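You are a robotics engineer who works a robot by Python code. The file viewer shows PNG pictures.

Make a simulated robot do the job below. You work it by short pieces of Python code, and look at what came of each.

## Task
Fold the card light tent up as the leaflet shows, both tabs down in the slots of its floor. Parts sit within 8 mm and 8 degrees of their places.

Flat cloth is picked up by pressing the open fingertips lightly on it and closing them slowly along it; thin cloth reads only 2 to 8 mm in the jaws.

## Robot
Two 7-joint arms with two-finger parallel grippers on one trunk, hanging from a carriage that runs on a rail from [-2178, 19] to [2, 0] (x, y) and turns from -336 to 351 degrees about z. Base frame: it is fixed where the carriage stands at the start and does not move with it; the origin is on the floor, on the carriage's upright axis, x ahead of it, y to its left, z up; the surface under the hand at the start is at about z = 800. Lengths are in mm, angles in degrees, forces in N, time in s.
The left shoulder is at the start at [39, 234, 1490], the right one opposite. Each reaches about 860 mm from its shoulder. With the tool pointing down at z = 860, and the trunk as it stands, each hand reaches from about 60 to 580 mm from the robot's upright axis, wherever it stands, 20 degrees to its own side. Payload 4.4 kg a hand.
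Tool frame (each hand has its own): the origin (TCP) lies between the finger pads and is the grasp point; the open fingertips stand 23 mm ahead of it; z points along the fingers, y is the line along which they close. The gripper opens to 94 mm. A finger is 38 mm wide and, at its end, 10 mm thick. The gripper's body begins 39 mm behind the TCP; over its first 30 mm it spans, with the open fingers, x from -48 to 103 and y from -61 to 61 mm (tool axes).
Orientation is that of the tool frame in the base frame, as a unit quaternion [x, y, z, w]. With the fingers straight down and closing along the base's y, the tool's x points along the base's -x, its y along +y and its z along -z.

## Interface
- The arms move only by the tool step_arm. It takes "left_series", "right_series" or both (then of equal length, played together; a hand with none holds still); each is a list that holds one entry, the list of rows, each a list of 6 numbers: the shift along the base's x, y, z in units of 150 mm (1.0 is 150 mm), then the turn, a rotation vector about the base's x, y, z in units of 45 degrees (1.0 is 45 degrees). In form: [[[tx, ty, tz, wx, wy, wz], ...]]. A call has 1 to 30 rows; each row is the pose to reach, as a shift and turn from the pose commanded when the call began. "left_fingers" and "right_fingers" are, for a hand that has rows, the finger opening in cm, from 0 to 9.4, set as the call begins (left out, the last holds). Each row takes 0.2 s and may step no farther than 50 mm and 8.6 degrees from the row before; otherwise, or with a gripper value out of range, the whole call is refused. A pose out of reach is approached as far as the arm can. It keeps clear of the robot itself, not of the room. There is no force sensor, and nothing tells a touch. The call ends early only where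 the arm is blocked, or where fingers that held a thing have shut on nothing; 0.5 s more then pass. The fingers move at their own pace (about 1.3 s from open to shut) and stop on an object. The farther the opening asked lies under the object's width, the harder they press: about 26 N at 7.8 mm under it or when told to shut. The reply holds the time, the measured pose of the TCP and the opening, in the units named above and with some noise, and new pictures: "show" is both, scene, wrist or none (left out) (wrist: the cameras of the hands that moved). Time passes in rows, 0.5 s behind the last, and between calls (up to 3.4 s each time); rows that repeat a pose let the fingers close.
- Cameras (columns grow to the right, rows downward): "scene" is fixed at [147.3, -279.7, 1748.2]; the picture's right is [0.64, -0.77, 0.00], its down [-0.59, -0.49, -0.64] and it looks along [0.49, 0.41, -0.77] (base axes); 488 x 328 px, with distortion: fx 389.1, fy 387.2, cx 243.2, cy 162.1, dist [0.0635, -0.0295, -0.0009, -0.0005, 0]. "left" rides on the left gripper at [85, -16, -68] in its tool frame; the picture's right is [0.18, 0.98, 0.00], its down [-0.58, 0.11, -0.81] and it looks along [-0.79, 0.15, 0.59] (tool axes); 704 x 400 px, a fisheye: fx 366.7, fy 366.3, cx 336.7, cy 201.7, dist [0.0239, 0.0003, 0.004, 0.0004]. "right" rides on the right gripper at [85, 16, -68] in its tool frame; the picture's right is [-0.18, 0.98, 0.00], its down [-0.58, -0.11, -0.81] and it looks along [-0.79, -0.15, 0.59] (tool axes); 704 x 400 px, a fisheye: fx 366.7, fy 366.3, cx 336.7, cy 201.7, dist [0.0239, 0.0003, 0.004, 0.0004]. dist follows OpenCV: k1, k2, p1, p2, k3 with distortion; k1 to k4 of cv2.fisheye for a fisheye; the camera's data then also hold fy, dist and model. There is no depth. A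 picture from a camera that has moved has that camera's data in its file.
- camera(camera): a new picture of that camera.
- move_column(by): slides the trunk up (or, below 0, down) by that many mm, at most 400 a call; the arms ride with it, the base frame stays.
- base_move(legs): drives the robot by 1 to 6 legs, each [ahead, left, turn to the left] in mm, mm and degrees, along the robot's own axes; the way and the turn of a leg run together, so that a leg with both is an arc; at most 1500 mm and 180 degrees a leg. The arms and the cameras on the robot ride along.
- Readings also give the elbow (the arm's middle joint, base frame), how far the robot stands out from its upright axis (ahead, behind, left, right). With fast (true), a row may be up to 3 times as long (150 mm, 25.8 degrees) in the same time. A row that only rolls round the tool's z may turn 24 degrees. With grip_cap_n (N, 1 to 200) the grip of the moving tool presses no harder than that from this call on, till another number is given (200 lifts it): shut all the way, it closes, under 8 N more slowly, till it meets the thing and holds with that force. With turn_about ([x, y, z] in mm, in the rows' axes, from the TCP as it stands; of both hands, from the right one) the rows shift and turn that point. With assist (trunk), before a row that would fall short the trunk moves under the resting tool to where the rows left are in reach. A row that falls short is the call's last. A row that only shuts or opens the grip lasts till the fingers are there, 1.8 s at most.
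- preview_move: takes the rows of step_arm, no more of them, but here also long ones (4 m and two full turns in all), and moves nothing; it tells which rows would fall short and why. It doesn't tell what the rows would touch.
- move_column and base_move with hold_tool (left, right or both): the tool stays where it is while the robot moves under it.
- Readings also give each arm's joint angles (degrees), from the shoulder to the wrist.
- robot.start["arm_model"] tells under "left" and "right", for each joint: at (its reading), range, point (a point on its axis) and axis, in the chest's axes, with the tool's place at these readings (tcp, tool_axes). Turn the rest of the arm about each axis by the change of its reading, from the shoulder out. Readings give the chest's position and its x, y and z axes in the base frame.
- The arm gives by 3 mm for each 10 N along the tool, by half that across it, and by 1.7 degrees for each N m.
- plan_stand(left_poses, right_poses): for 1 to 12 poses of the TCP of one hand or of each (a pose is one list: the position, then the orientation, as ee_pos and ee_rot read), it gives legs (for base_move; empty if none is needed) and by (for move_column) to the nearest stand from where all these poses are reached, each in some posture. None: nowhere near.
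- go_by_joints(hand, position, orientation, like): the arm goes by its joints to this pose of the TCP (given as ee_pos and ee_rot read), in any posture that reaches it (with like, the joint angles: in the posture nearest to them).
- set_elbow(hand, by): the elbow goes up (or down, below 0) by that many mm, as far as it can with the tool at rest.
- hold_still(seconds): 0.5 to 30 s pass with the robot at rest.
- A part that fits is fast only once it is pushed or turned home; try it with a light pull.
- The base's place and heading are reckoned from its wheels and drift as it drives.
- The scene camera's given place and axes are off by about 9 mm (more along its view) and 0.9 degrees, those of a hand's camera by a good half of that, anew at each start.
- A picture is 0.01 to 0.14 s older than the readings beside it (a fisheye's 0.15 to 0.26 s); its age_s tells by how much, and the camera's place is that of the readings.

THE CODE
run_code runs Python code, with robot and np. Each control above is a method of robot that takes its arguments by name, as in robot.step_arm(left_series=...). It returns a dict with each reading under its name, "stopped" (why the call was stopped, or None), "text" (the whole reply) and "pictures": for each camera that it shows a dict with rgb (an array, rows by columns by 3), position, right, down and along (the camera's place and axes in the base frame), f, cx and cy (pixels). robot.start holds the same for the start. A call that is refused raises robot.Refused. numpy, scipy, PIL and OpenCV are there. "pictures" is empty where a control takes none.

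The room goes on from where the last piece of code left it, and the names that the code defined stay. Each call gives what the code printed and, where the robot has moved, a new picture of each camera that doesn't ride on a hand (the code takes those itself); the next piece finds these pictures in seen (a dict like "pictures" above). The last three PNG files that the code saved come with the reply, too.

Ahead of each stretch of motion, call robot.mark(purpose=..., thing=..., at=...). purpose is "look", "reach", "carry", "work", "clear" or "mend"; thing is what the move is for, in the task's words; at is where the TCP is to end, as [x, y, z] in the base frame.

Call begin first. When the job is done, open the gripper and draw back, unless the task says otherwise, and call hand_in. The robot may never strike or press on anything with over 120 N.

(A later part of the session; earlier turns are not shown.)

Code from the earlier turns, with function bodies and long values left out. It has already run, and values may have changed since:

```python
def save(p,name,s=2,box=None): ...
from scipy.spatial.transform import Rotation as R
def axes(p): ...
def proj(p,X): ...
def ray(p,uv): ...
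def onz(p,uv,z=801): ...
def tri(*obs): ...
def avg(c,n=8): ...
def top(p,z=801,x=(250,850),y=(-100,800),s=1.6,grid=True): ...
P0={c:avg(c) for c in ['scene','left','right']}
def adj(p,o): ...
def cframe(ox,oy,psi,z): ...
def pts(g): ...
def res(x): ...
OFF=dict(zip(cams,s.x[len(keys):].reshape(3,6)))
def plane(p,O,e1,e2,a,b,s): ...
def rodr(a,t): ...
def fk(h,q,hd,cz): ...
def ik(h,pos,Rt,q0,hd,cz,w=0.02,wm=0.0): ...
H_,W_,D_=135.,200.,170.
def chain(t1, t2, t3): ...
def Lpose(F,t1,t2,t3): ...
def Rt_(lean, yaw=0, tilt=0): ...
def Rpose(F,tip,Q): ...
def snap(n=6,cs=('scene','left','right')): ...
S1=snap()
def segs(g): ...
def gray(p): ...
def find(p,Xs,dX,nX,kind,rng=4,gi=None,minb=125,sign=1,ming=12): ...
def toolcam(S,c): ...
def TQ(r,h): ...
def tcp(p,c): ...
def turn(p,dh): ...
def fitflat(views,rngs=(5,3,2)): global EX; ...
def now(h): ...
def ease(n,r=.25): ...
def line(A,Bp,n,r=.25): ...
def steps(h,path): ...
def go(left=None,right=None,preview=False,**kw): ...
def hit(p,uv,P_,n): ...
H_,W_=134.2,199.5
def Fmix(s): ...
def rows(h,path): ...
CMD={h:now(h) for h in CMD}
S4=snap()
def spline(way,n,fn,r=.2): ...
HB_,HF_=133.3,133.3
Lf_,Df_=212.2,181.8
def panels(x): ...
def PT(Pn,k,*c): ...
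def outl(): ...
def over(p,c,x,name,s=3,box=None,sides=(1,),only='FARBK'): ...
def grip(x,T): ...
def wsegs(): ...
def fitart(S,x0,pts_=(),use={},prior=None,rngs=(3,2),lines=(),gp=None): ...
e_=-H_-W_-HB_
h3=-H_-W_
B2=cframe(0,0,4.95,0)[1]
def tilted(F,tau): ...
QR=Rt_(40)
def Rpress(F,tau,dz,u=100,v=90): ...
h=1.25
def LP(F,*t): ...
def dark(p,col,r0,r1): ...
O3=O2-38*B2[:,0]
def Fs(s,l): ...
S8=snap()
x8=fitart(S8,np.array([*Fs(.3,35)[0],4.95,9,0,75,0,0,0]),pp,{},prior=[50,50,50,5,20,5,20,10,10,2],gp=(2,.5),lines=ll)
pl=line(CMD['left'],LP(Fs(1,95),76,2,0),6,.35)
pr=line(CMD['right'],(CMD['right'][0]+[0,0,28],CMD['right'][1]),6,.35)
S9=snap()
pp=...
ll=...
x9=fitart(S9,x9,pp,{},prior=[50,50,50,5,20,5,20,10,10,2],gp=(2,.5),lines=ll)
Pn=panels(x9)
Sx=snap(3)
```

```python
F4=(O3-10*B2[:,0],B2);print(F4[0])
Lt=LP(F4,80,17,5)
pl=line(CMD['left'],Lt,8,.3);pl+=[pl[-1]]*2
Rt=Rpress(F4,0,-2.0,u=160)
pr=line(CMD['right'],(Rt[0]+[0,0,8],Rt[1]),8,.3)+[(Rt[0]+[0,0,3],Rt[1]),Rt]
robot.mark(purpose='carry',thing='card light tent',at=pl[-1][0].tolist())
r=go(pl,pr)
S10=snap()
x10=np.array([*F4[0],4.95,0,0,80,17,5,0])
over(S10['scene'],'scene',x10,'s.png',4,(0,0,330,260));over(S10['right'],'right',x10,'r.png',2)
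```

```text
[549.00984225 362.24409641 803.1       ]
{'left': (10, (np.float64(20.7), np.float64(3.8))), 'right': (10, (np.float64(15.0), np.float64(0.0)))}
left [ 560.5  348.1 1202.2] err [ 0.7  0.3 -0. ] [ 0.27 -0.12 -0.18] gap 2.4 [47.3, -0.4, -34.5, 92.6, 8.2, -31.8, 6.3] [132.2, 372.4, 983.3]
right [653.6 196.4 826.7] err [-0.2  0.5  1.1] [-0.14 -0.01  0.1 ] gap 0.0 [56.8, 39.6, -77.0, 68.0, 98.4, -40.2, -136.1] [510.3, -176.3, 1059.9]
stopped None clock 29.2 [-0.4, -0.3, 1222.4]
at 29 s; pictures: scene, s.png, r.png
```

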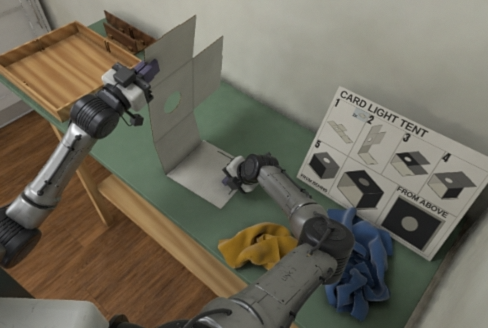

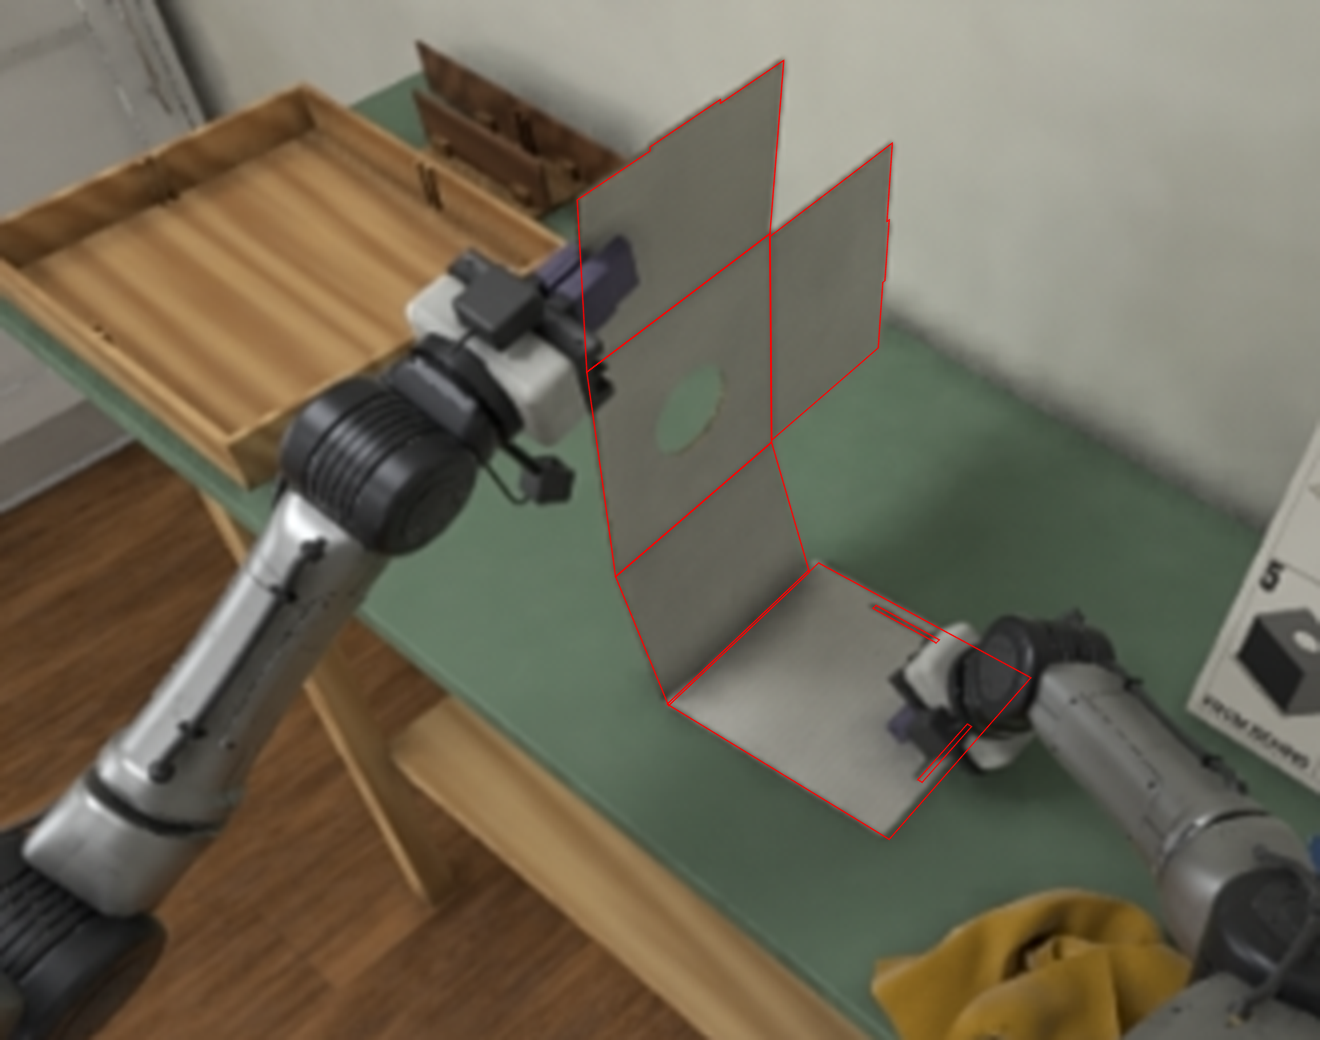

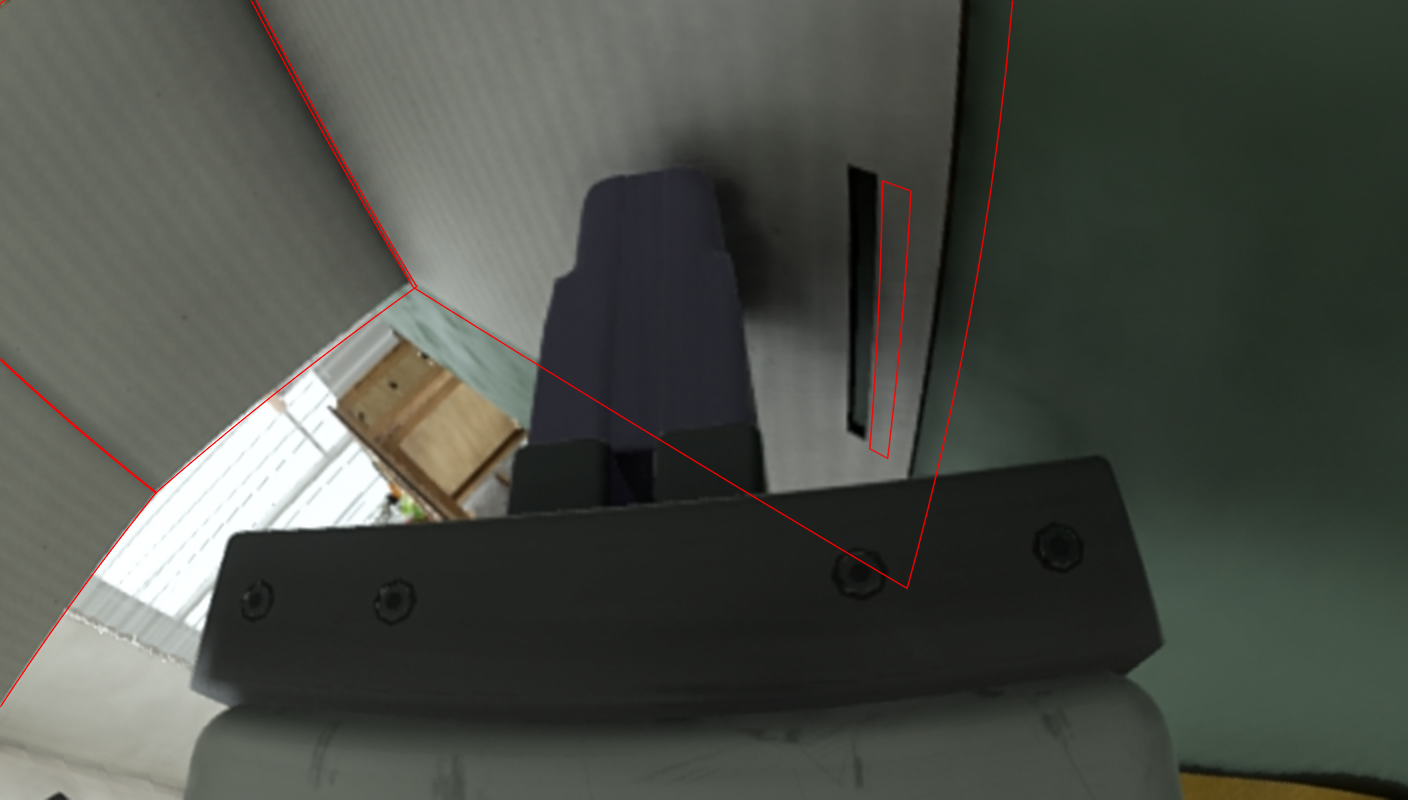

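```python
pp=[('right','F',(198,53.5,h),(423.5,214.5)),('right','F',(202,53.5,h),(432.5,219.3)),('right','F',(198,116.5,h),(424,81.5)),('right','F',(202,116.5,h),(438.5,86.7)),('right','F',(h,0,h),(205.5,140.5)),('right','R',(-H_,0,h),(76,246))]
x10=fitart(S10,x10,pp,{},prior=[10,10,2,1,.3,.3,5,5,5,1],gp=(2,.5))
print(grip(x10,tcp(S10['left'],'left')))
du=(x10[:3]-F4[0])@B2[:,0];F5=(F4[0]+du*B2[:,0],B2);print(du,F5[0])
pl1,w_=spline([(80,17,5),(105,16,4),(130,15,3)],11,lambda w:LP(F5,*w),.25)
pl2,w_=spline([(130,15,3),(110,35,2),(90,60,1),(70,86,0),(48,115,0)],10,lambda w:LP(F5,*w),.25)
go(pl1+pl2,preview=True)
```

```text
right F (198, 53.5, 1.25) [0.2 0.6]
right F (202, 53.5, 1.25) [-0.1  0.4]
right F (198, 116.5, 1.25) [0.5 0.1]
right F (202, 116.5, 1.25) [-0.5 -0.5]
right F (1.25, 0, 1.25) [-1.7  0. ]
right R (-134.2, 0, 1.25) [ 1.3 -0.5]
x [ 5.486e+02  3.681e+02  8.023e+02  4.800e+00  2.000e-01 -1.000e-01
  8.230e+01  1.430e+01  5.400e+00  0.000e+00]
sd [0.8 0.5 0.5 0.2 0.2 0.2 0.7 1.2 0.9 1. ]
(array([-70.36362986,   9.7196685 ,  -0.23324084]), array([0.00183054, 0.02154343, 0.21129828]))
-5.901017249770627 [548.50066492 368.12310509 803.1       ]
{'left': (21, (np.float64(37.1), np.float64(5.1)))}
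every row is in reach
at 29 s; pictures: scene
```

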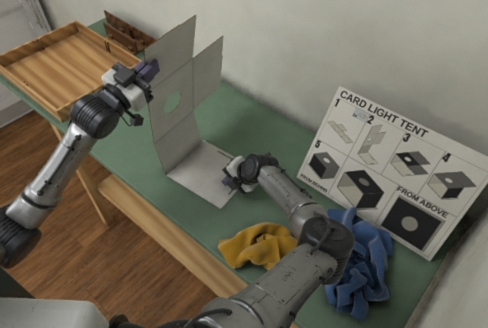

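```python
SAG=np.array([0,0,.5])
pl1,w_=spline([(81.5,15.5,5),(105,16,4),(130,16,3)],11,lambda w:LP(F5,*w),.25)
pr=[(CMD['right'][0]-[0,0,.7],CMD['right'][1])]*len(pl1)
robot.mark(purpose='work',thing='first wall of the card light tent',at=pl1[-1][0].tolist())
r=go(pl1,pr)
S11=snap()
x11=np.array([*F5[0],4.95,0,0,130,16,3,0])
over(S11['scene'],'scene',x11,'s.png',4,(50,40,380,300));over(S11['right'],'right',x11,'r.png',2)
```

```text
{'left': (11, (np.float64(37.3), np.float64(5.2))), 'right': (11, (np.float64(0.7), np.float64(0.0)))}
left [ 585.8   60.5 1050.1] err [ 1.1  1.2 -3.4] [ 0.19  0.08 -0.  ] gap 2.4 [39.1, -17.3, -64.4, 78.0, -40.8, -33.5, 4.1] [154.7, 240.4, 957.8]
right [654.3 196.7 827.3] err [0.6 0.8 2.5] [ 0.1  -0.18 -0.05] gap 0.0 [56.7, 39.6, -76.9, 68.1, 98.3, -39.9, -136.1] [510.3, -176.3, 1059.9]
stopped None clock 31.9 [-0.3, -0.2, 1222.6]
at 32 s; pictures: scene, s.png, r.png
```

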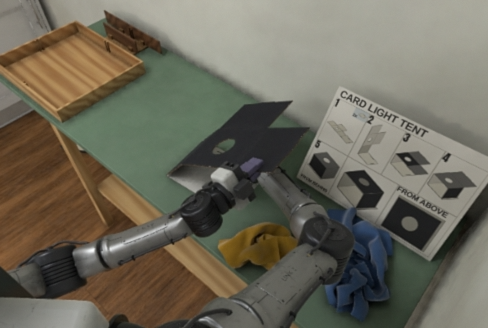

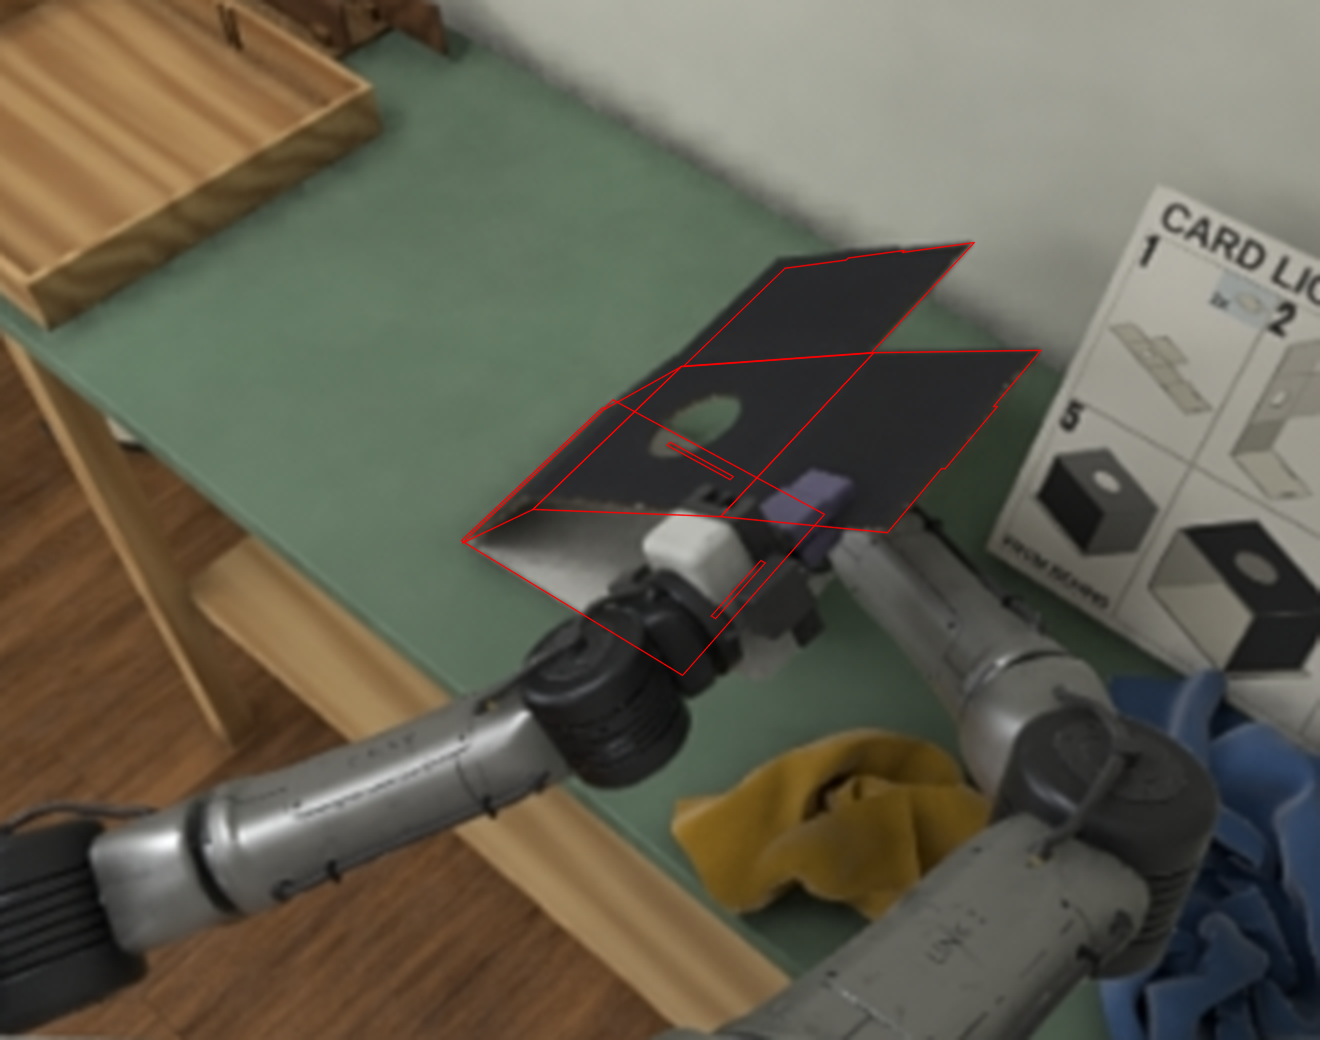

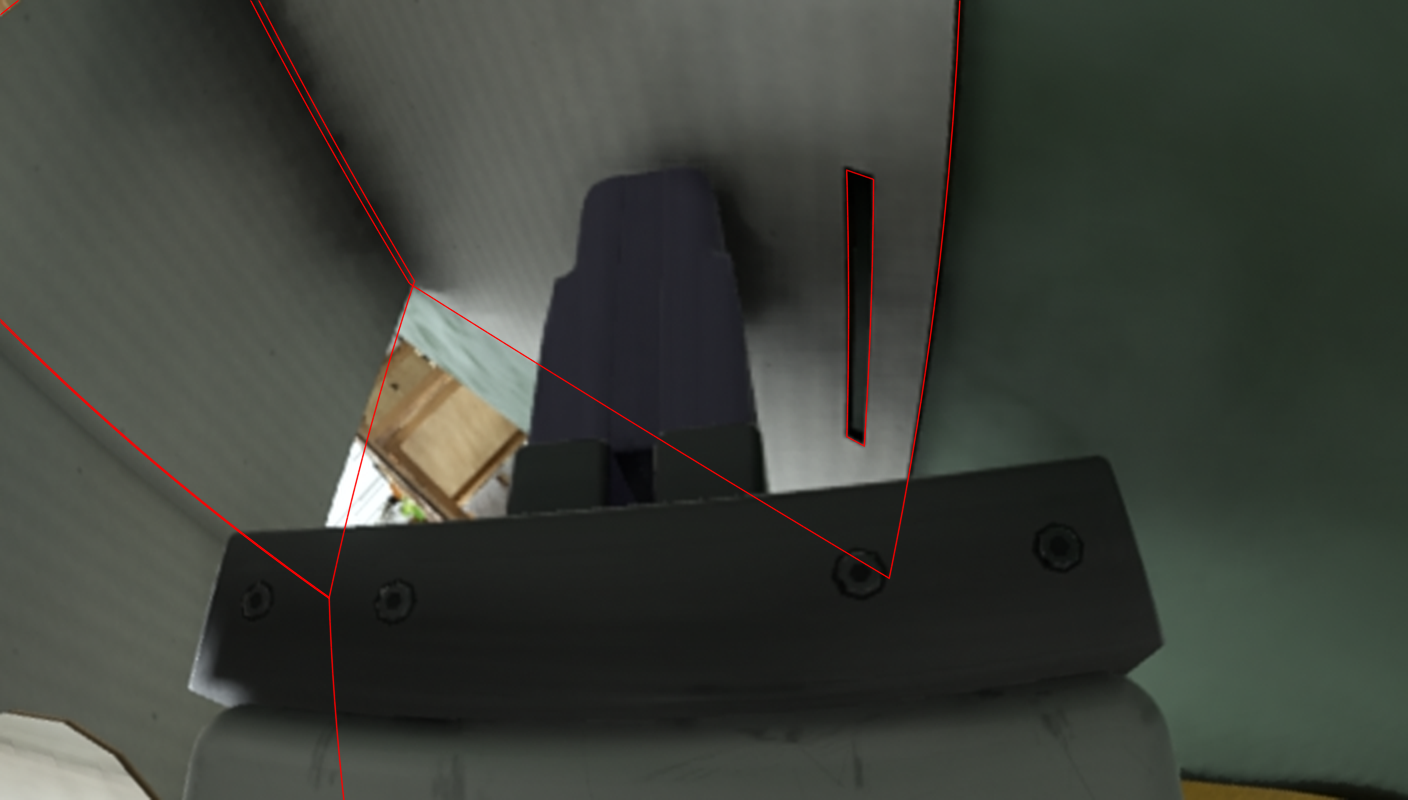

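```python
SAG=np.array([0,0,1.5])
pl2,w_=spline([(130,16,3),(110,36,2),(90,60,1),(70,86,0),(48,115,0)],10,lambda w:LP(F5,*w),.25)
robot.mark(purpose='work',thing='roof of the card light tent',at=pl2[-1][0].tolist())
r=go(pl2)
S12=snap()
x12=np.array([*F5[0],4.95,0,0,48,115,0,0])
over(S12['scene'],'scene',x12,'s.png',4,(50,40,380,300));over(S12['right'],'right',x12,'r.png',2)
```

```text
{'left': (10, (np.float64(26.7), np.float64(2.6)))}
left [572.9 204.6 981.2] err [ 0.5  2.  -1.7] [ 0.4  -0.18 -0.28] gap 2.4 [40.6, -0.4, -62.9, 79.1, -39.9, -20.8, -0.1] [108.6, 341.3, 943.8]
stopped None clock 34.3 [-0.4, -0.1, 1222.5]
at 34 s; pictures: scene, s.png, r.png
```

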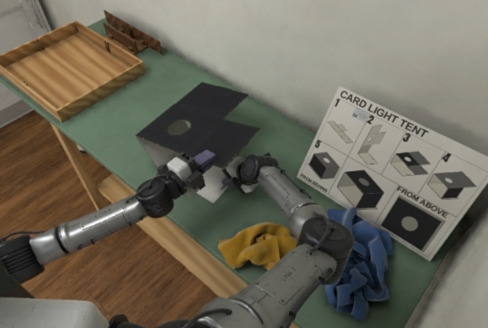

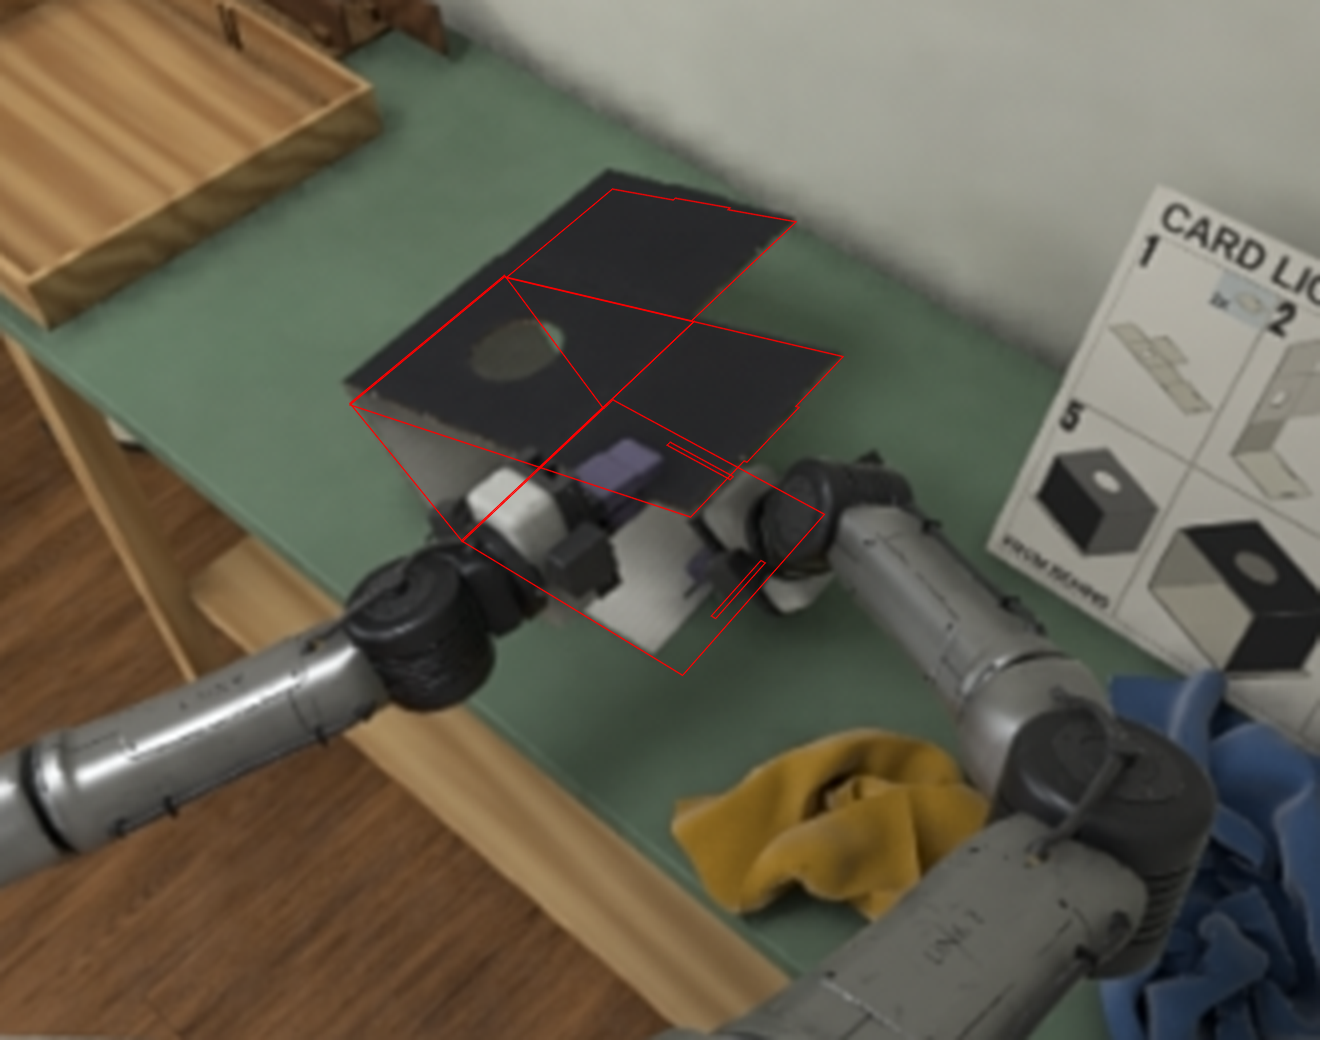

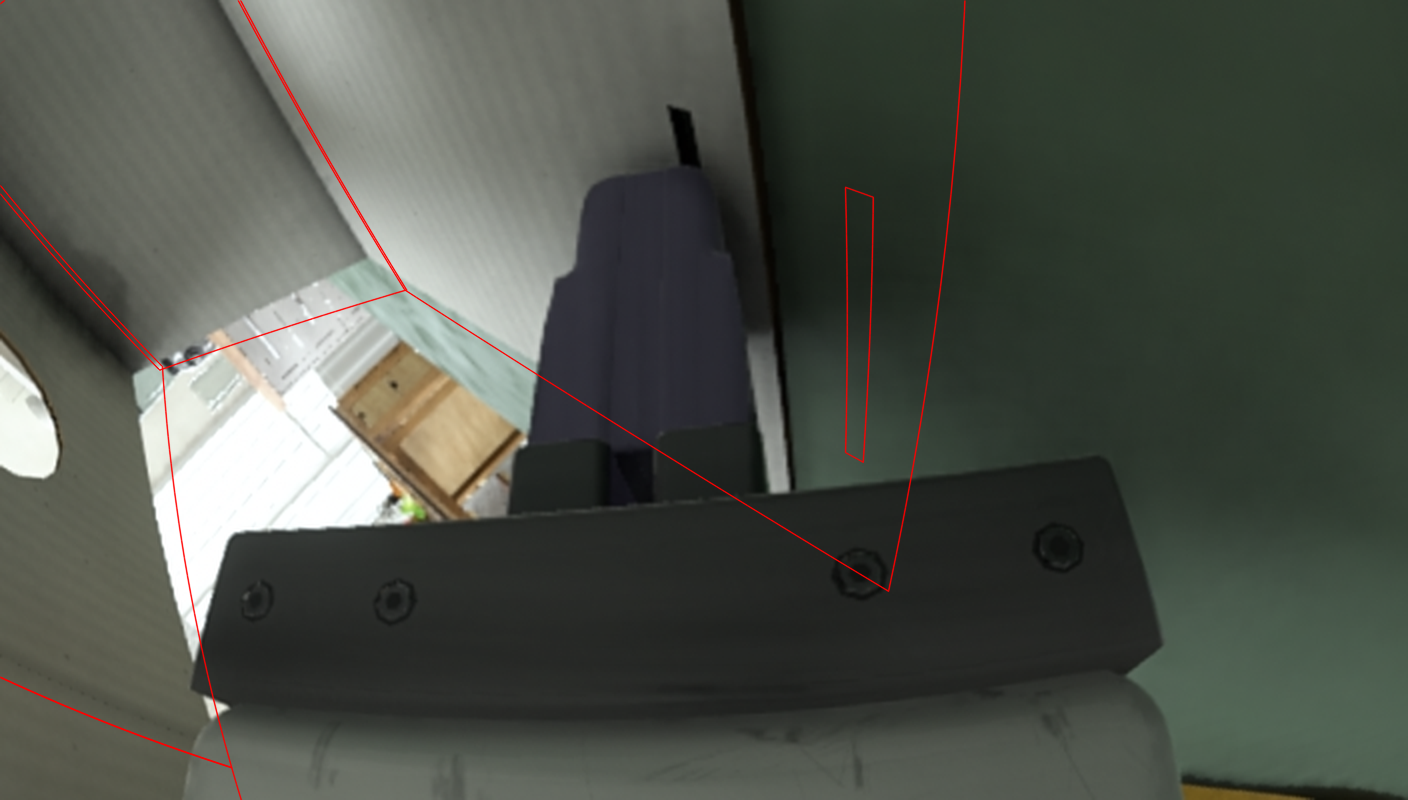

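```python
pp=[('right','F',(198,116.5,h),(333.3,51.7)),('right','F',(202,116.5,h),(345,55.5)),('right','F',(h,0,h),(184,128.5)),('right','R',(-H_-1.5,0,h),(66,187.5)),('scene','F',(Lf_,0,h),(213,203)),('scene','R',(-H_+1,0,-h),(135.2,135))]
ll=[('right','R',(h3,0,h),(-H_,0,h),(95,333)),('right','F',(Lf_,0,h),(Lf_,D_,h),(363.5,0)),('right','F',(Lf_,0,h),(Lf_,D_,h),(394.5,244))]
x12=fitart(S12,x12+[0,30,0,0,0,0,0,0,0,0],pp,{},prior=[10,30,2,3,1,.5,25,25,25,1],gp=(2,.5),lines=ll)
print(grip(x12,tcp(S12['left'],'left')))
for S in(S10,S11,S12):
    T,Q=tcp(S['right'],'right');print((T-CMD['right'][0]).round(1),np.degrees(R.from_matrix(Q@CMD['right'][1].T).as_rotvec()).round(2))
save(np.hstack([S9['left']['rgb'][:220,280:480],S11['left']['rgb'][:220,280:480],S12['left']['rgb'][:220,280:480]]),'l.png',2.5)
```

```text
right F (198, 116.5, 1.25) [0.3 0.6]
right F (202, 116.5, 1.25) [-0.8 -0.3]
right F (1.25, 0, 1.25) [ 0.1 -0.3]
right R (-135.7, 0, 1.25) [-0.4  0.6]
scene F (212.2, 0, 1.25) [-0.3 -0.3]
scene R (-133.2, 0, -1.25) [-0.7 -0.3]
line right R (-333.7, 0, 1.25) (-134.2, 0, 1.25) -0.0
line right F (212.2, 0, 1.25) (212.2, 170.0, 1.25) -0.5
line right F (212.2, 0, 1.25) (212.2, 170.0, 1.25) -0.3
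x [ 5.502e+02  3.985e+02  8.011e+02  4.700e+00 -1.000e-01  2.000e-01
  6.000e+01  1.074e+02 -3.900e+00  0.000e+00]
sd [0.9 1.1 0.7 0.2 0.3 0.3 0.7 0.7 0.6 1. ]
(array([-70.81155299,   7.24289831,   0.14310995]), array([ 0.03126254, -0.01232758,  0.0600402 ]))
[-0.2  0.5  1.8] [-0.14 -0.01  0.1 ]
[0.6 0.8 2.5] [ 0.1  -0.18 -0.05]
[ 0.2  2.7 -1.1] [-0.03 -0.01  0.03]
at 34 s; pictures: l.png
```

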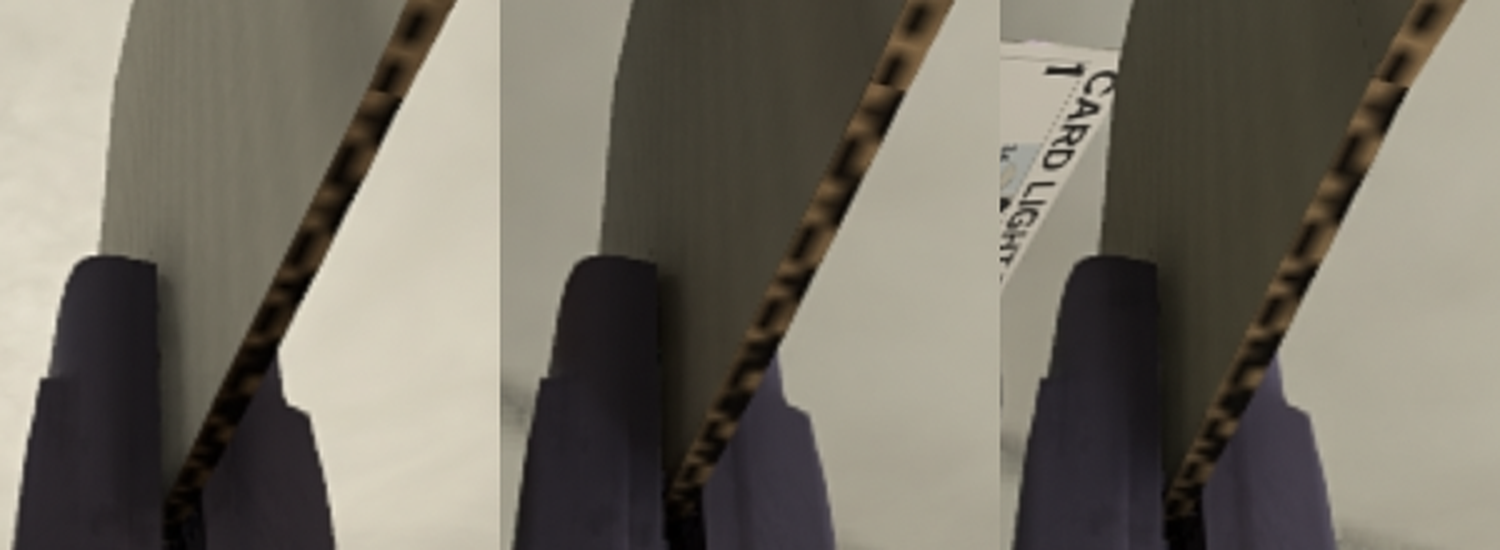

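```python
du=(x12[:3]-F5[0])@B2[:,0];F5b=(F5[0]+du*B2[:,0],B2);F6=(O3.copy(),B2);sh=(F6[0]-F5b[0]);print(sh)
q0=adj(P0['right'],OFF['right']);print([onz(q0,uv,802).round() for uv in[(57,0),(100,78),(150,138)]])
def boxpts(x,y,z,n=5): return np.array([[a,b,c] for a in np.linspace(*x,n) for b in np.linspace(*y,n) for c in np.linspace(*z,n)])
HP=np.vstack([boxpts((-19,19),(-10,10),(0,23)),boxpts((-19,19),(-15,15),(-39,0)),boxpts((-27,27),(-56,56),(-90,-39),7),boxpts((-48,0),(-25,25),(-90,-39)),boxpts((-40,40),(-40,40),(-125,-90)),boxpts((-50,50),(-50,50),(-205,-125)),boxpts((72,112),(-2,36),(-98,-54))])
def clear(pose,x,HP=HP,only='FARBK'):
    X=pose[0]+HP@pose[1].T;Pn=panels(x);out={}
    for k,(lo,hi) in dict(F=((0,0),(Lf_,Df_)),A=((-H_,0),(0,D_)),R=((h3,0),(-H_,D_)),B=((e_-3,0),(h3,D_)),K=((h3,D_),(-H_,D_+HF_+3))).items():
        if k in only:
            Y=(X-Pn[k][0])@Pn[k][1];out[k]=int(np.linalg.norm(Y-np.clip(Y,[*lo,-h],[*hi,h]),axis=1).min())
    return out
n1=8;s1=ease(n1,.3)
w1=[np.array([60,107.4,-4])*(1-s)+np.array([78,72,0])*s for s in s1]
L0=LP(F5b,60,107.4,-4);dl=CMD['left'][0]-L0[0];print(dl)
plA=[(LP((F5b[0]+sh*s,B2),*w)[0]+dl*(1-s),LP(F6,*w)[1]) for s,w in zip(s1,w1)]
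prA=[(CMD['right'][0]+sh*s,CMD['right'][1]) for s in s1]
tip0=B2.T@(prA[-1][0]+prA[-1][1]@[0,0,23]-F6[0]);print(tip0)
prB,wr=spline([tip0,(222,90,42),(290,90,115),(337,90,185),(318,90,232),(200,88,215),(70,86,180),(14,85,158)],18,lambda w:Rpose(F6,w,QR),.2)
sl=np.r_[np.zeros(4),ease(8,.35),np.ones(6)]
wB=[np.array([78,72,0])+np.array([12*min(1,s*1.3),16*s,2*s]) for s in sl];plB=[LP(F6,*w) for w in wB]
q=np.array([56.7,39.6,-76.9,68.1,98.3,-39.9,-136.1])
for p_,w,t in zip(prB,wB,wr):
    q,e=ik('right',*p_,q,37.2,1222);print(t.round(),w.round(),clear(p_,[*F6[0],4.95,0,0,*w,0]),q.round(),round(e),fk('right',q,37.2,1222)[2][3].round())
go(plA+plB,prA+prB,preview=True)
```

```text
[  3.97315735 -45.87444295   0.        ]
[array([ 481., -381.,  802.]), array([ 609., -391.,  802.]), array([ 735., -377.,  802.])]
[ 0.29302924 -3.38334273 -1.2208449 ]
[196.04617786  90.           4.1       ]
[201.  90.  14.] [78. 72.  0.] {'F': 6, 'A': 193, 'R': 126, 'B': 89, 'K': 136} [  55.   47.  -76.   75.  100.  -40. -138.] 0 [ 511. -224. 1069.]
[214.  90.  32.] [78. 72.  0.] {'F': 26, 'A': 208, 'R': 124, 'B': 83, 'K': 134} [  56.   50.  -76.   78.  100.  -41. -136.] 0 [ 512. -240. 1079.]
[235.  90.  57.] [78. 72.  0.] {'F': 58, 'A': 234, 'R': 123, 'B': 83, 'K': 134} [  57.   54.  -75.   82.  101.  -43. -135.] 0 [ 512. -264. 1095.]
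[263.  90.  85.] [78. 72.  0.] {'F': 96, 'A': 267, 'R': 129, 'B': 86, 'K': 140} [  58.   59.  -74.   87.  102.  -44. -135.] 0 [ 509. -291. 1112.]
[289.  90. 113.] [79. 73.  0.] {'F': 135, 'A': 297, 'R': 138, 'B': 71, 'K': 148} [  59.   64.  -73.   90.  104.  -47. -135.] 0 [ 504. -316. 1129.]
[314.  90. 143.] [81. 75.  0.] {'F': 174, 'A': 325, 'R': 151, 'B': 48, 'K': 160} [  60.   68.  -72.   93.  106.  -49. -136.] 0 [ 497. -338. 1146.]
[335.  90. 176.] [83. 77.  1.] {'F': 212, 'A': 345, 'R': 155, 'B': 34, 'K': 167} [  62.   71.  -70.   95.  108.  -53. -136.] 0 [ 490. -356. 1162.]
[332.  90. 214.] [86. 80.  1.] {'F': 242, 'A': 344, 'R': 145, 'B': 9, 'K': 158} [  65.   72.  -69.   96.  108.  -57. -133.] 0 [ 491. -357. 1172.]
[303.  90. 231.] [88. 83.  1.] {'F': 243, 'A': 315, 'R': 124, 'B': 41, 'K': 138} [  68.   69.  -69.   96.  106.  -58. -128.] 0 [ 502. -338. 1172.]
[265.  89. 226.] [90. 85.  2.] {'F': 226, 'A': 273, 'R': 99, 'B': 63, 'K': 116} [  69.   64.  -70.   95.  102.  -57. -124.] 0 [ 515. -309. 1164.]
[226.  88. 220.] [90. 87.  2.] {'F': 213, 'A': 236, 'R': 76, 'B': 67, 'K': 98} [  70.   59.  -71.   93.   99.  -57. -121.] 0 [ 525. -278. 1157.]
[188.  88. 213.] [90. 88.  2.] {'F': 204, 'A': 198, 'R': 63, 'B': 63, 'K': 89} [  71.   54.  -72.   90.   97.  -56. -118.] 0 [ 533. -246. 1151.]
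[150.  87. 204.] [90. 88.  2.] {'F': 195, 'A': 160, 'R': 56, 'B': 68, 'K': 85} [  72.   48.  -73.   87.   94.  -55. -117.] 0 [ 538. -212. 1145.]
[113.  87. 193.] [90. 88.  2.] {'F': 185, 'A': 122, 'R': 47, 'B': 62, 'K': 79} [  72.   43.  -74.   82.   93.  -54. -116.] 0 [ 540. -177. 1138.]
[ 76.  86. 182.] [90. 88.  2.] {'F': 174, 'A': 85, 'R': 37, 'B': 65, 'K': 74} [  72.   37.  -75.   77.   91.  -53. -115.] 0 [ 538. -140. 1133.]
[ 44.  86. 171.] [90. 88.  2.] {'F': 163, 'A': 56, 'R': 27, 'B': 81, 'K': 67} [  72.   32.  -76.   71.   91.  -52. -116.] 0 [ 533. -109. 1128.]
[ 24.  85. 163.] [90. 88.  2.] {'F': 155, 'A': 36, 'R': 20, 'B': 91, 'K': 60} [  72.   29.  -76.   67.   91.  -52. -117.] 0 [ 528.  -87. 1124.]
[ 14.  85. 158.] [90. 88.  2.] {'F': 150, 'A': 26, 'R': 15, 'B': 96, 'K': 55} [  72.   27.  -76.   65.   91.  -52. -118.] 0 [ 525.  -76. 1122.]
{'left': (26, (np.float64(27.1), np.float64(5.6))), 'right': (26, (np.float64(38.9), np.float64(0.0)))}
every row is in reach
at 34 s; pictures: scene
```

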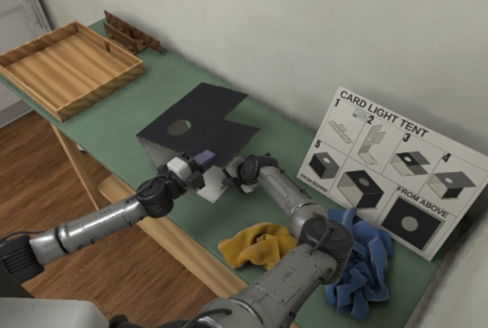

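```python
qs=adj(S1['scene'],OFF['scene']);qr=adj(S1['right'],OFF['right']);ql=adj(P0['left'],OFF['left'])
LB=tri((qs,(296.5,176.7)),(qr,(99.5,118.5)),(ql,(86,200.5)));LT=tri((qs,(339.7,86.3)),(qr,(50.5,307.5)),(ql,(75.5,380)));print(LB,LT)
print('wall',[onz(qs,uv,802).round() for uv in[(412,318),(440,265),(470,222)]])
def clearL(pose):
    X=pose[0]+HP@pose[1].T;e1=LT[0]-LB[0];L=np.linalg.norm(e1);e1/=L;e2=np.array([0,-1.,0]);M=np.array([e1,e2,np.cross(e1,e2)]);Y=(X-LB[0])@M.T
    return int(np.linalg.norm(Y-np.clip(Y,[0,0,0],[L,430,0]),axis=1).min())
prB,wr=spline([[*tip0,40],(200,108,32,40),(205,175,75,38),(213,236,120,35),(224,246,170,35),(218,236,222,36),(150,175,215,38),(65,115,183,40),(14,85,158,40)],18,lambda w:Rpose(F6,w[:3],Rt_(w[3])),.2)
sl=np.r_[np.zeros(5),ease(8,.35),np.ones(5)]
wB=[np.array([78,72,0])+np.array([12*min(1,s*1.3),16*s,2*s]) for s in sl];plB=[LP(F6,*w) for w in wB]
q=np.array([56.7,39.6,-76.9,68.1,98.3,-39.9,-136.1])
for p_,w,t in zip(prB,wB,wr):
    q,e=ik('right',*p_,q,37.2,1222);print(t.round(),w.round(),clear(p_,[*F6[0],4.95,0,0,*w,0],only='RBK'),clearL(p_),q.round(),round(e),fk('right',q,37.2,1222)[2][3].round())
go(plA+plB,prA+prB,preview=True)
```

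```text
(array([803.99138297,  56.46452442, 801.13186147]), [array([0.1, 0.2]), array([0.7, 0.4]), array([-0.5, -0. ])]) (array([ 952.83216723,   53.94670606, 1063.1076049 ]), [array([-0. , -0.4]), array([ 0.4, -0.3]), array([-0.6, -0.3])])
wall [array([ 634., -390.,  802.]), array([ 805., -387.,  802.]), array([ 982., -399.,  802.])]
[198.  94.  14.  40.] [78. 72.  0.] {'R': 124, 'B': 88, 'K': 132} 60 [  55.   46.  -76.   73.  100.  -41. -138.] 0 [ 511. -219. 1068.]
[200. 106.  30.  40.] [78. 72.  0.] {'R': 114, 'B': 75, 'K': 119} 57 [  57.   46.  -75.   72.  102.  -43. -139.] 0 [ 515. -218. 1075.]
[202. 131.  49.  39.] [78. 72.  0.] {'R': 102, 'B': 61, 'K': 103} 47 [  59.   45.  -74.   68.  104.  -47. -142.] 0 [ 520. -207. 1083.]
[204. 162.  67.  38.] [78. 72.  0.] {'R': 91, 'B': 48, 'K': 91} 32 [  62.   43.  -73.   60.  105.  -52. -146.] 0 [ 525. -187. 1092.]
[207. 193.  86.  37.] [78. 72.  0.] {'R': 79, 'B': 33, 'K': 79} 20 [  66.   39.  -72.   51.  107.  -57. -150.] 0 [ 530. -161. 1103.]
[210. 223. 105.  36.] [79. 73.  0.] {'R': 67, 'B': 9, 'K': 62} 16 [  70.   34.  -72.   38.  107.  -63. -156.] 0 [ 533. -125. 1118.]
[217. 241. 135.  35.] [81. 75.  0.] {'R': 63, 'B': 20, 'K': 46} 11 [  74.   32.  -72.   31.  107.  -67. -159.] 0 [ 535. -107. 1137.]
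[224. 246. 170.  35.] [83. 77.  1.] {'R': 74, 'B': 27, 'K': 48} 11 [  76.   34.  -72.   33.  107.  -70. -157.] 0 [ 540. -116. 1154.]
[222. 242. 207.  35.] [86. 80.  1.] {'R': 67, 'B': 43, 'K': 41} 30 [  79.   36.  -72.   39.  107.  -71. -152.] 0 [ 544. -131. 1169.]
[205. 223. 221.  37.] [88. 83.  1.] {'R': 62, 'B': 56, 'K': 52} 58 [  79.   39.  -72.   48.  106.  -69. -145.] 0 [ 545. -149. 1170.]
[178. 198. 218.  37.] [90. 85.  2.] {'R': 62, 'B': 62, 'K': 61} 88 [  78.   40.  -73.   56.  105.  -66. -139.] 0 [ 545. -154. 1165.]
[150. 175. 215.  38.] [90. 87.  2.] {'R': 65, 'B': 75, 'K': 65} 119 [  77.   40.  -74.   61.  103.  -62. -134.] 0 [ 544. -152. 1161.]
[121. 153. 207.  39.] [90. 88.  2.] {'R': 60, 'B': 77, 'K': 60} 147 [  76.   38.  -75.   65.  101.  -59. -129.] 0 [ 543. -144. 1155.]
[ 93. 133. 195.  40.] [90. 88.  2.] {'R': 49, 'B': 69, 'K': 53} 174 [  75.   36.  -76.   67.   99.  -56. -126.] 0 [ 541. -131. 1148.]
[ 64. 114. 182.  40.] [90. 88.  2.] {'R': 38, 'B': 73, 'K': 52} 201 [  75.   34.  -77.   67.   97.  -53. -122.] 0 [ 537. -114. 1141.]
[ 39.  99. 171.  40.] [90. 88.  2.] {'R': 27, 'B': 85, 'K': 59} 225 [  74.   31.  -78.   67.   95.  -52. -120.] 0 [ 533.  -97. 1136.]
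[ 22.  89. 163.  40.] [90. 88.  2.] {'R': 19, 'B': 92, 'K': 59} 240 [  74.   29.  -79.   66.   93.  -50. -118.] 0 [ 530.  -84. 1132.]
[ 14.  85. 158.  40.] [90. 88.  2.] {'R': 15, 'B': 96, 'K': 55} 248 [  74.   27.  -79.   65.   93.  -50. -118.] 0 [ 527.  -76. 1130.]
{'left': (26, (np.float64(27.1), np.float64(5.6))), 'right': (26, (np.float64(36.8), np.float64(1.6)))}
every row is in reach
at 34 s; pictures: scene
```

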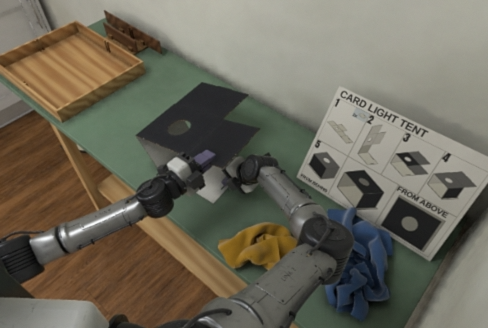

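```python
wrel=np.array([76,66,0.])
n1=8;s1=ease(n1,.3)
w1=[np.array([60,107.4,-4])*(1-s)+wrel*s for s in s1]
plA=[(LP((F5b[0]+sh*s,B2),*w)[0]+dl*(1-s),LP(F6,*w)[1]) for s,w in zip(s1,w1)]
N=20
prB,wr=spline([[*tip0,40],(208,96,40,39),(250,120,160,34),(282,140,275,30),(280,142,335,30),(235,135,335,32),(120,108,240,37),(14,85,158,40)],N,lambda w:Rpose(F6,w[:3],Rt_(w[3])),.2)
sl=np.r_[np.zeros(7),ease(10,.3),np.ones(3)]
wB=[wrel+np.array([15*min(1,s*1.25),21*s,2*s]) for s in sl];plB=[LP(F6,*w) for w in wB]
q=np.array([56.7,39.6,-76.9,68.1,98.3,-39.9,-136.1])
for i,(p_,w,t) in enumerate(zip(prB,wB,wr)):
    q,e=ik('right',*p_,q,37.2,1222);j=max(i-1,0)
    print(t.round(),w.round(),clear(p_,[*F6[0],4.95,0,0,*w,0],only='RBK'),clear(((p_[0]+prB[j][0])/2,p_[1]),[*F6[0],4.95,0,0,*((w+wB[j])/2),0],only='B'),clearL(p_),round(e),fk('right',q,37.2,1222)[2][3].round())
go(plA+plB,prA+prB,preview=True)
```

```text
[199.  92.  14.  40.] [76. 66.  0.] {'R': 154, 'B': 135, 'K': 161} {'B': 135} 61 0 [ 512. -222. 1069.]
[206.  95.  34.  39.] [76. 66.  0.] {'R': 144, 'B': 122, 'K': 152} {'B': 127} 65 0 [ 515. -230. 1080.]
[216. 100.  62.  38.] [76. 66.  0.] {'R': 132, 'B': 105, 'K': 138} {'B': 111} 69 0 [ 519. -241. 1096.]
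[229. 108.  99.  37.] [76. 66.  0.] {'R': 118, 'B': 88, 'K': 123} {'B': 94} 78 0 [ 523. -252. 1116.]
[242. 115. 135.  35.] [76. 66.  0.] {'R': 111, 'B': 73, 'K': 114} {'B': 78} 89 0 [ 526. -261. 1135.]
[254. 122. 172.  34.] [76. 66.  0.] {'R': 115, 'B': 53, 'K': 117} {'B': 63} 101 0 [ 527. -267. 1152.]
[266. 130. 209.  32.] [76. 66.  0.] {'R': 131, 'B': 39, 'K': 132} {'B': 44} 113 0 [ 529. -271. 1168.]
[277. 137. 246.  31.] [77. 67.  0.] {'R': 138, 'B': 20, 'K': 139} {'B': 27} 125 0 [ 531. -273. 1184.]
[282. 140. 286.  30.] [78. 69.  0.] {'R': 142, 'B': 25, 'K': 142} {'B': 28} 142 0 [ 533. -271. 1199.]
[281. 142. 326.  30.] [81. 71.  0.] {'R': 157, 'B': 33, 'K': 157} {'B': 11} 165 0 [ 535. -264. 1214.]
[249. 137. 335.  31.] [83. 74.  1.] {'R': 147, 'B': 73, 'K': 148} {'B': 48} 175 0 [ 540. -244. 1216.]
[213. 130. 324.  33.] [85. 76.  1.] {'R': 129, 'B': 103, 'K': 130} {'B': 89} 178 0 [ 544. -223. 1210.]
[183. 123. 299.  34.] [88. 79.  1.] {'R': 112, 'B': 109, 'K': 115} {'B': 107} 178 0 [ 546. -208. 1197.]
[155. 116. 272.  36.] [90. 82.  2.] {'R': 106, 'B': 107, 'K': 111} {'B': 108} 183 0 [ 546. -191. 1184.]
[126. 109. 245.  37.] [91. 84.  2.] {'R': 92, 'B': 109, 'K': 101} {'B': 107} 192 0 [ 546. -171. 1170.]
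[ 95. 102. 220.  38.] [91. 86.  2.] {'R': 73, 'B': 92, 'K': 88} {'B': 99} 203 0 [ 543. -148. 1157.]
[ 64.  96. 196.  39.] [91. 87.  2.] {'R': 51, 'B': 86, 'K': 75} {'B': 87} 218 0 [ 539. -122. 1143.]
[ 39.  90. 177.  39.] [91. 87.  2.] {'R': 33, 'B': 91, 'K': 69} {'B': 88} 232 0 [ 533. -100. 1133.]
[ 23.  87. 165.  40.] [91. 87.  2.] {'R': 21, 'B': 95, 'K': 61} {'B': 93} 242 0 [ 529.  -85. 1127.]
[ 14.  85. 158.  40.] [91. 87.  2.] {'R': 15, 'B': 97, 'K': 55} {'B': 96} 248 0 [ 526.  -76. 1123.]
{'left': (28, (np.float64(26.1), np.float64(5.3))), 'right': (28, (np.float64(40.5), np.float64(1.7)))}
every row is in reach
at 34 s; pictures: scene
```

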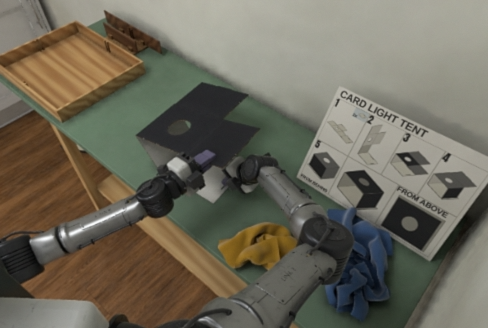

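```python
robot.mark(purpose='mend',thing='floor of the card light tent',at=plA[-1][0].tolist())
r=go(plA,prA)
S13=snap()
x13=np.array([*F6[0],4.95,0,0,*wrel,0])
over(S13['scene'],'scene',x13,'s.png',4,(50,40,380,300));over(S13['right'],'right',x13,'r.png',2)
```

```text
{'left': (8, (np.float64(20.8), np.float64(3.4))), 'right': (8, (np.float64(7.3), np.float64(0.0)))}
left [ 575.4  174.7 1098.8] err [ 0.6  0.  -1.3] [ 0.09 -0.16  0.16] gap 2.4 [45.9, -4.7, -59.8, 88.8, -23.9, -33.5, 3.7] [144.0, 332.9, 975.6]
right [657.6 149.9 825.1] err [-0.2 -0.1  0.3] [-0.22  0.    0.14] gap 0.0 [53.9, 45.5, -75.2, 72.6, 100.0, -40.1, -138.8] [507.5, -219.3, 1064.2]
stopped None clock 36.3 [-0.6, -0.1, 1222.5]
at 36 s; pictures: scene, s.png, r.png
```

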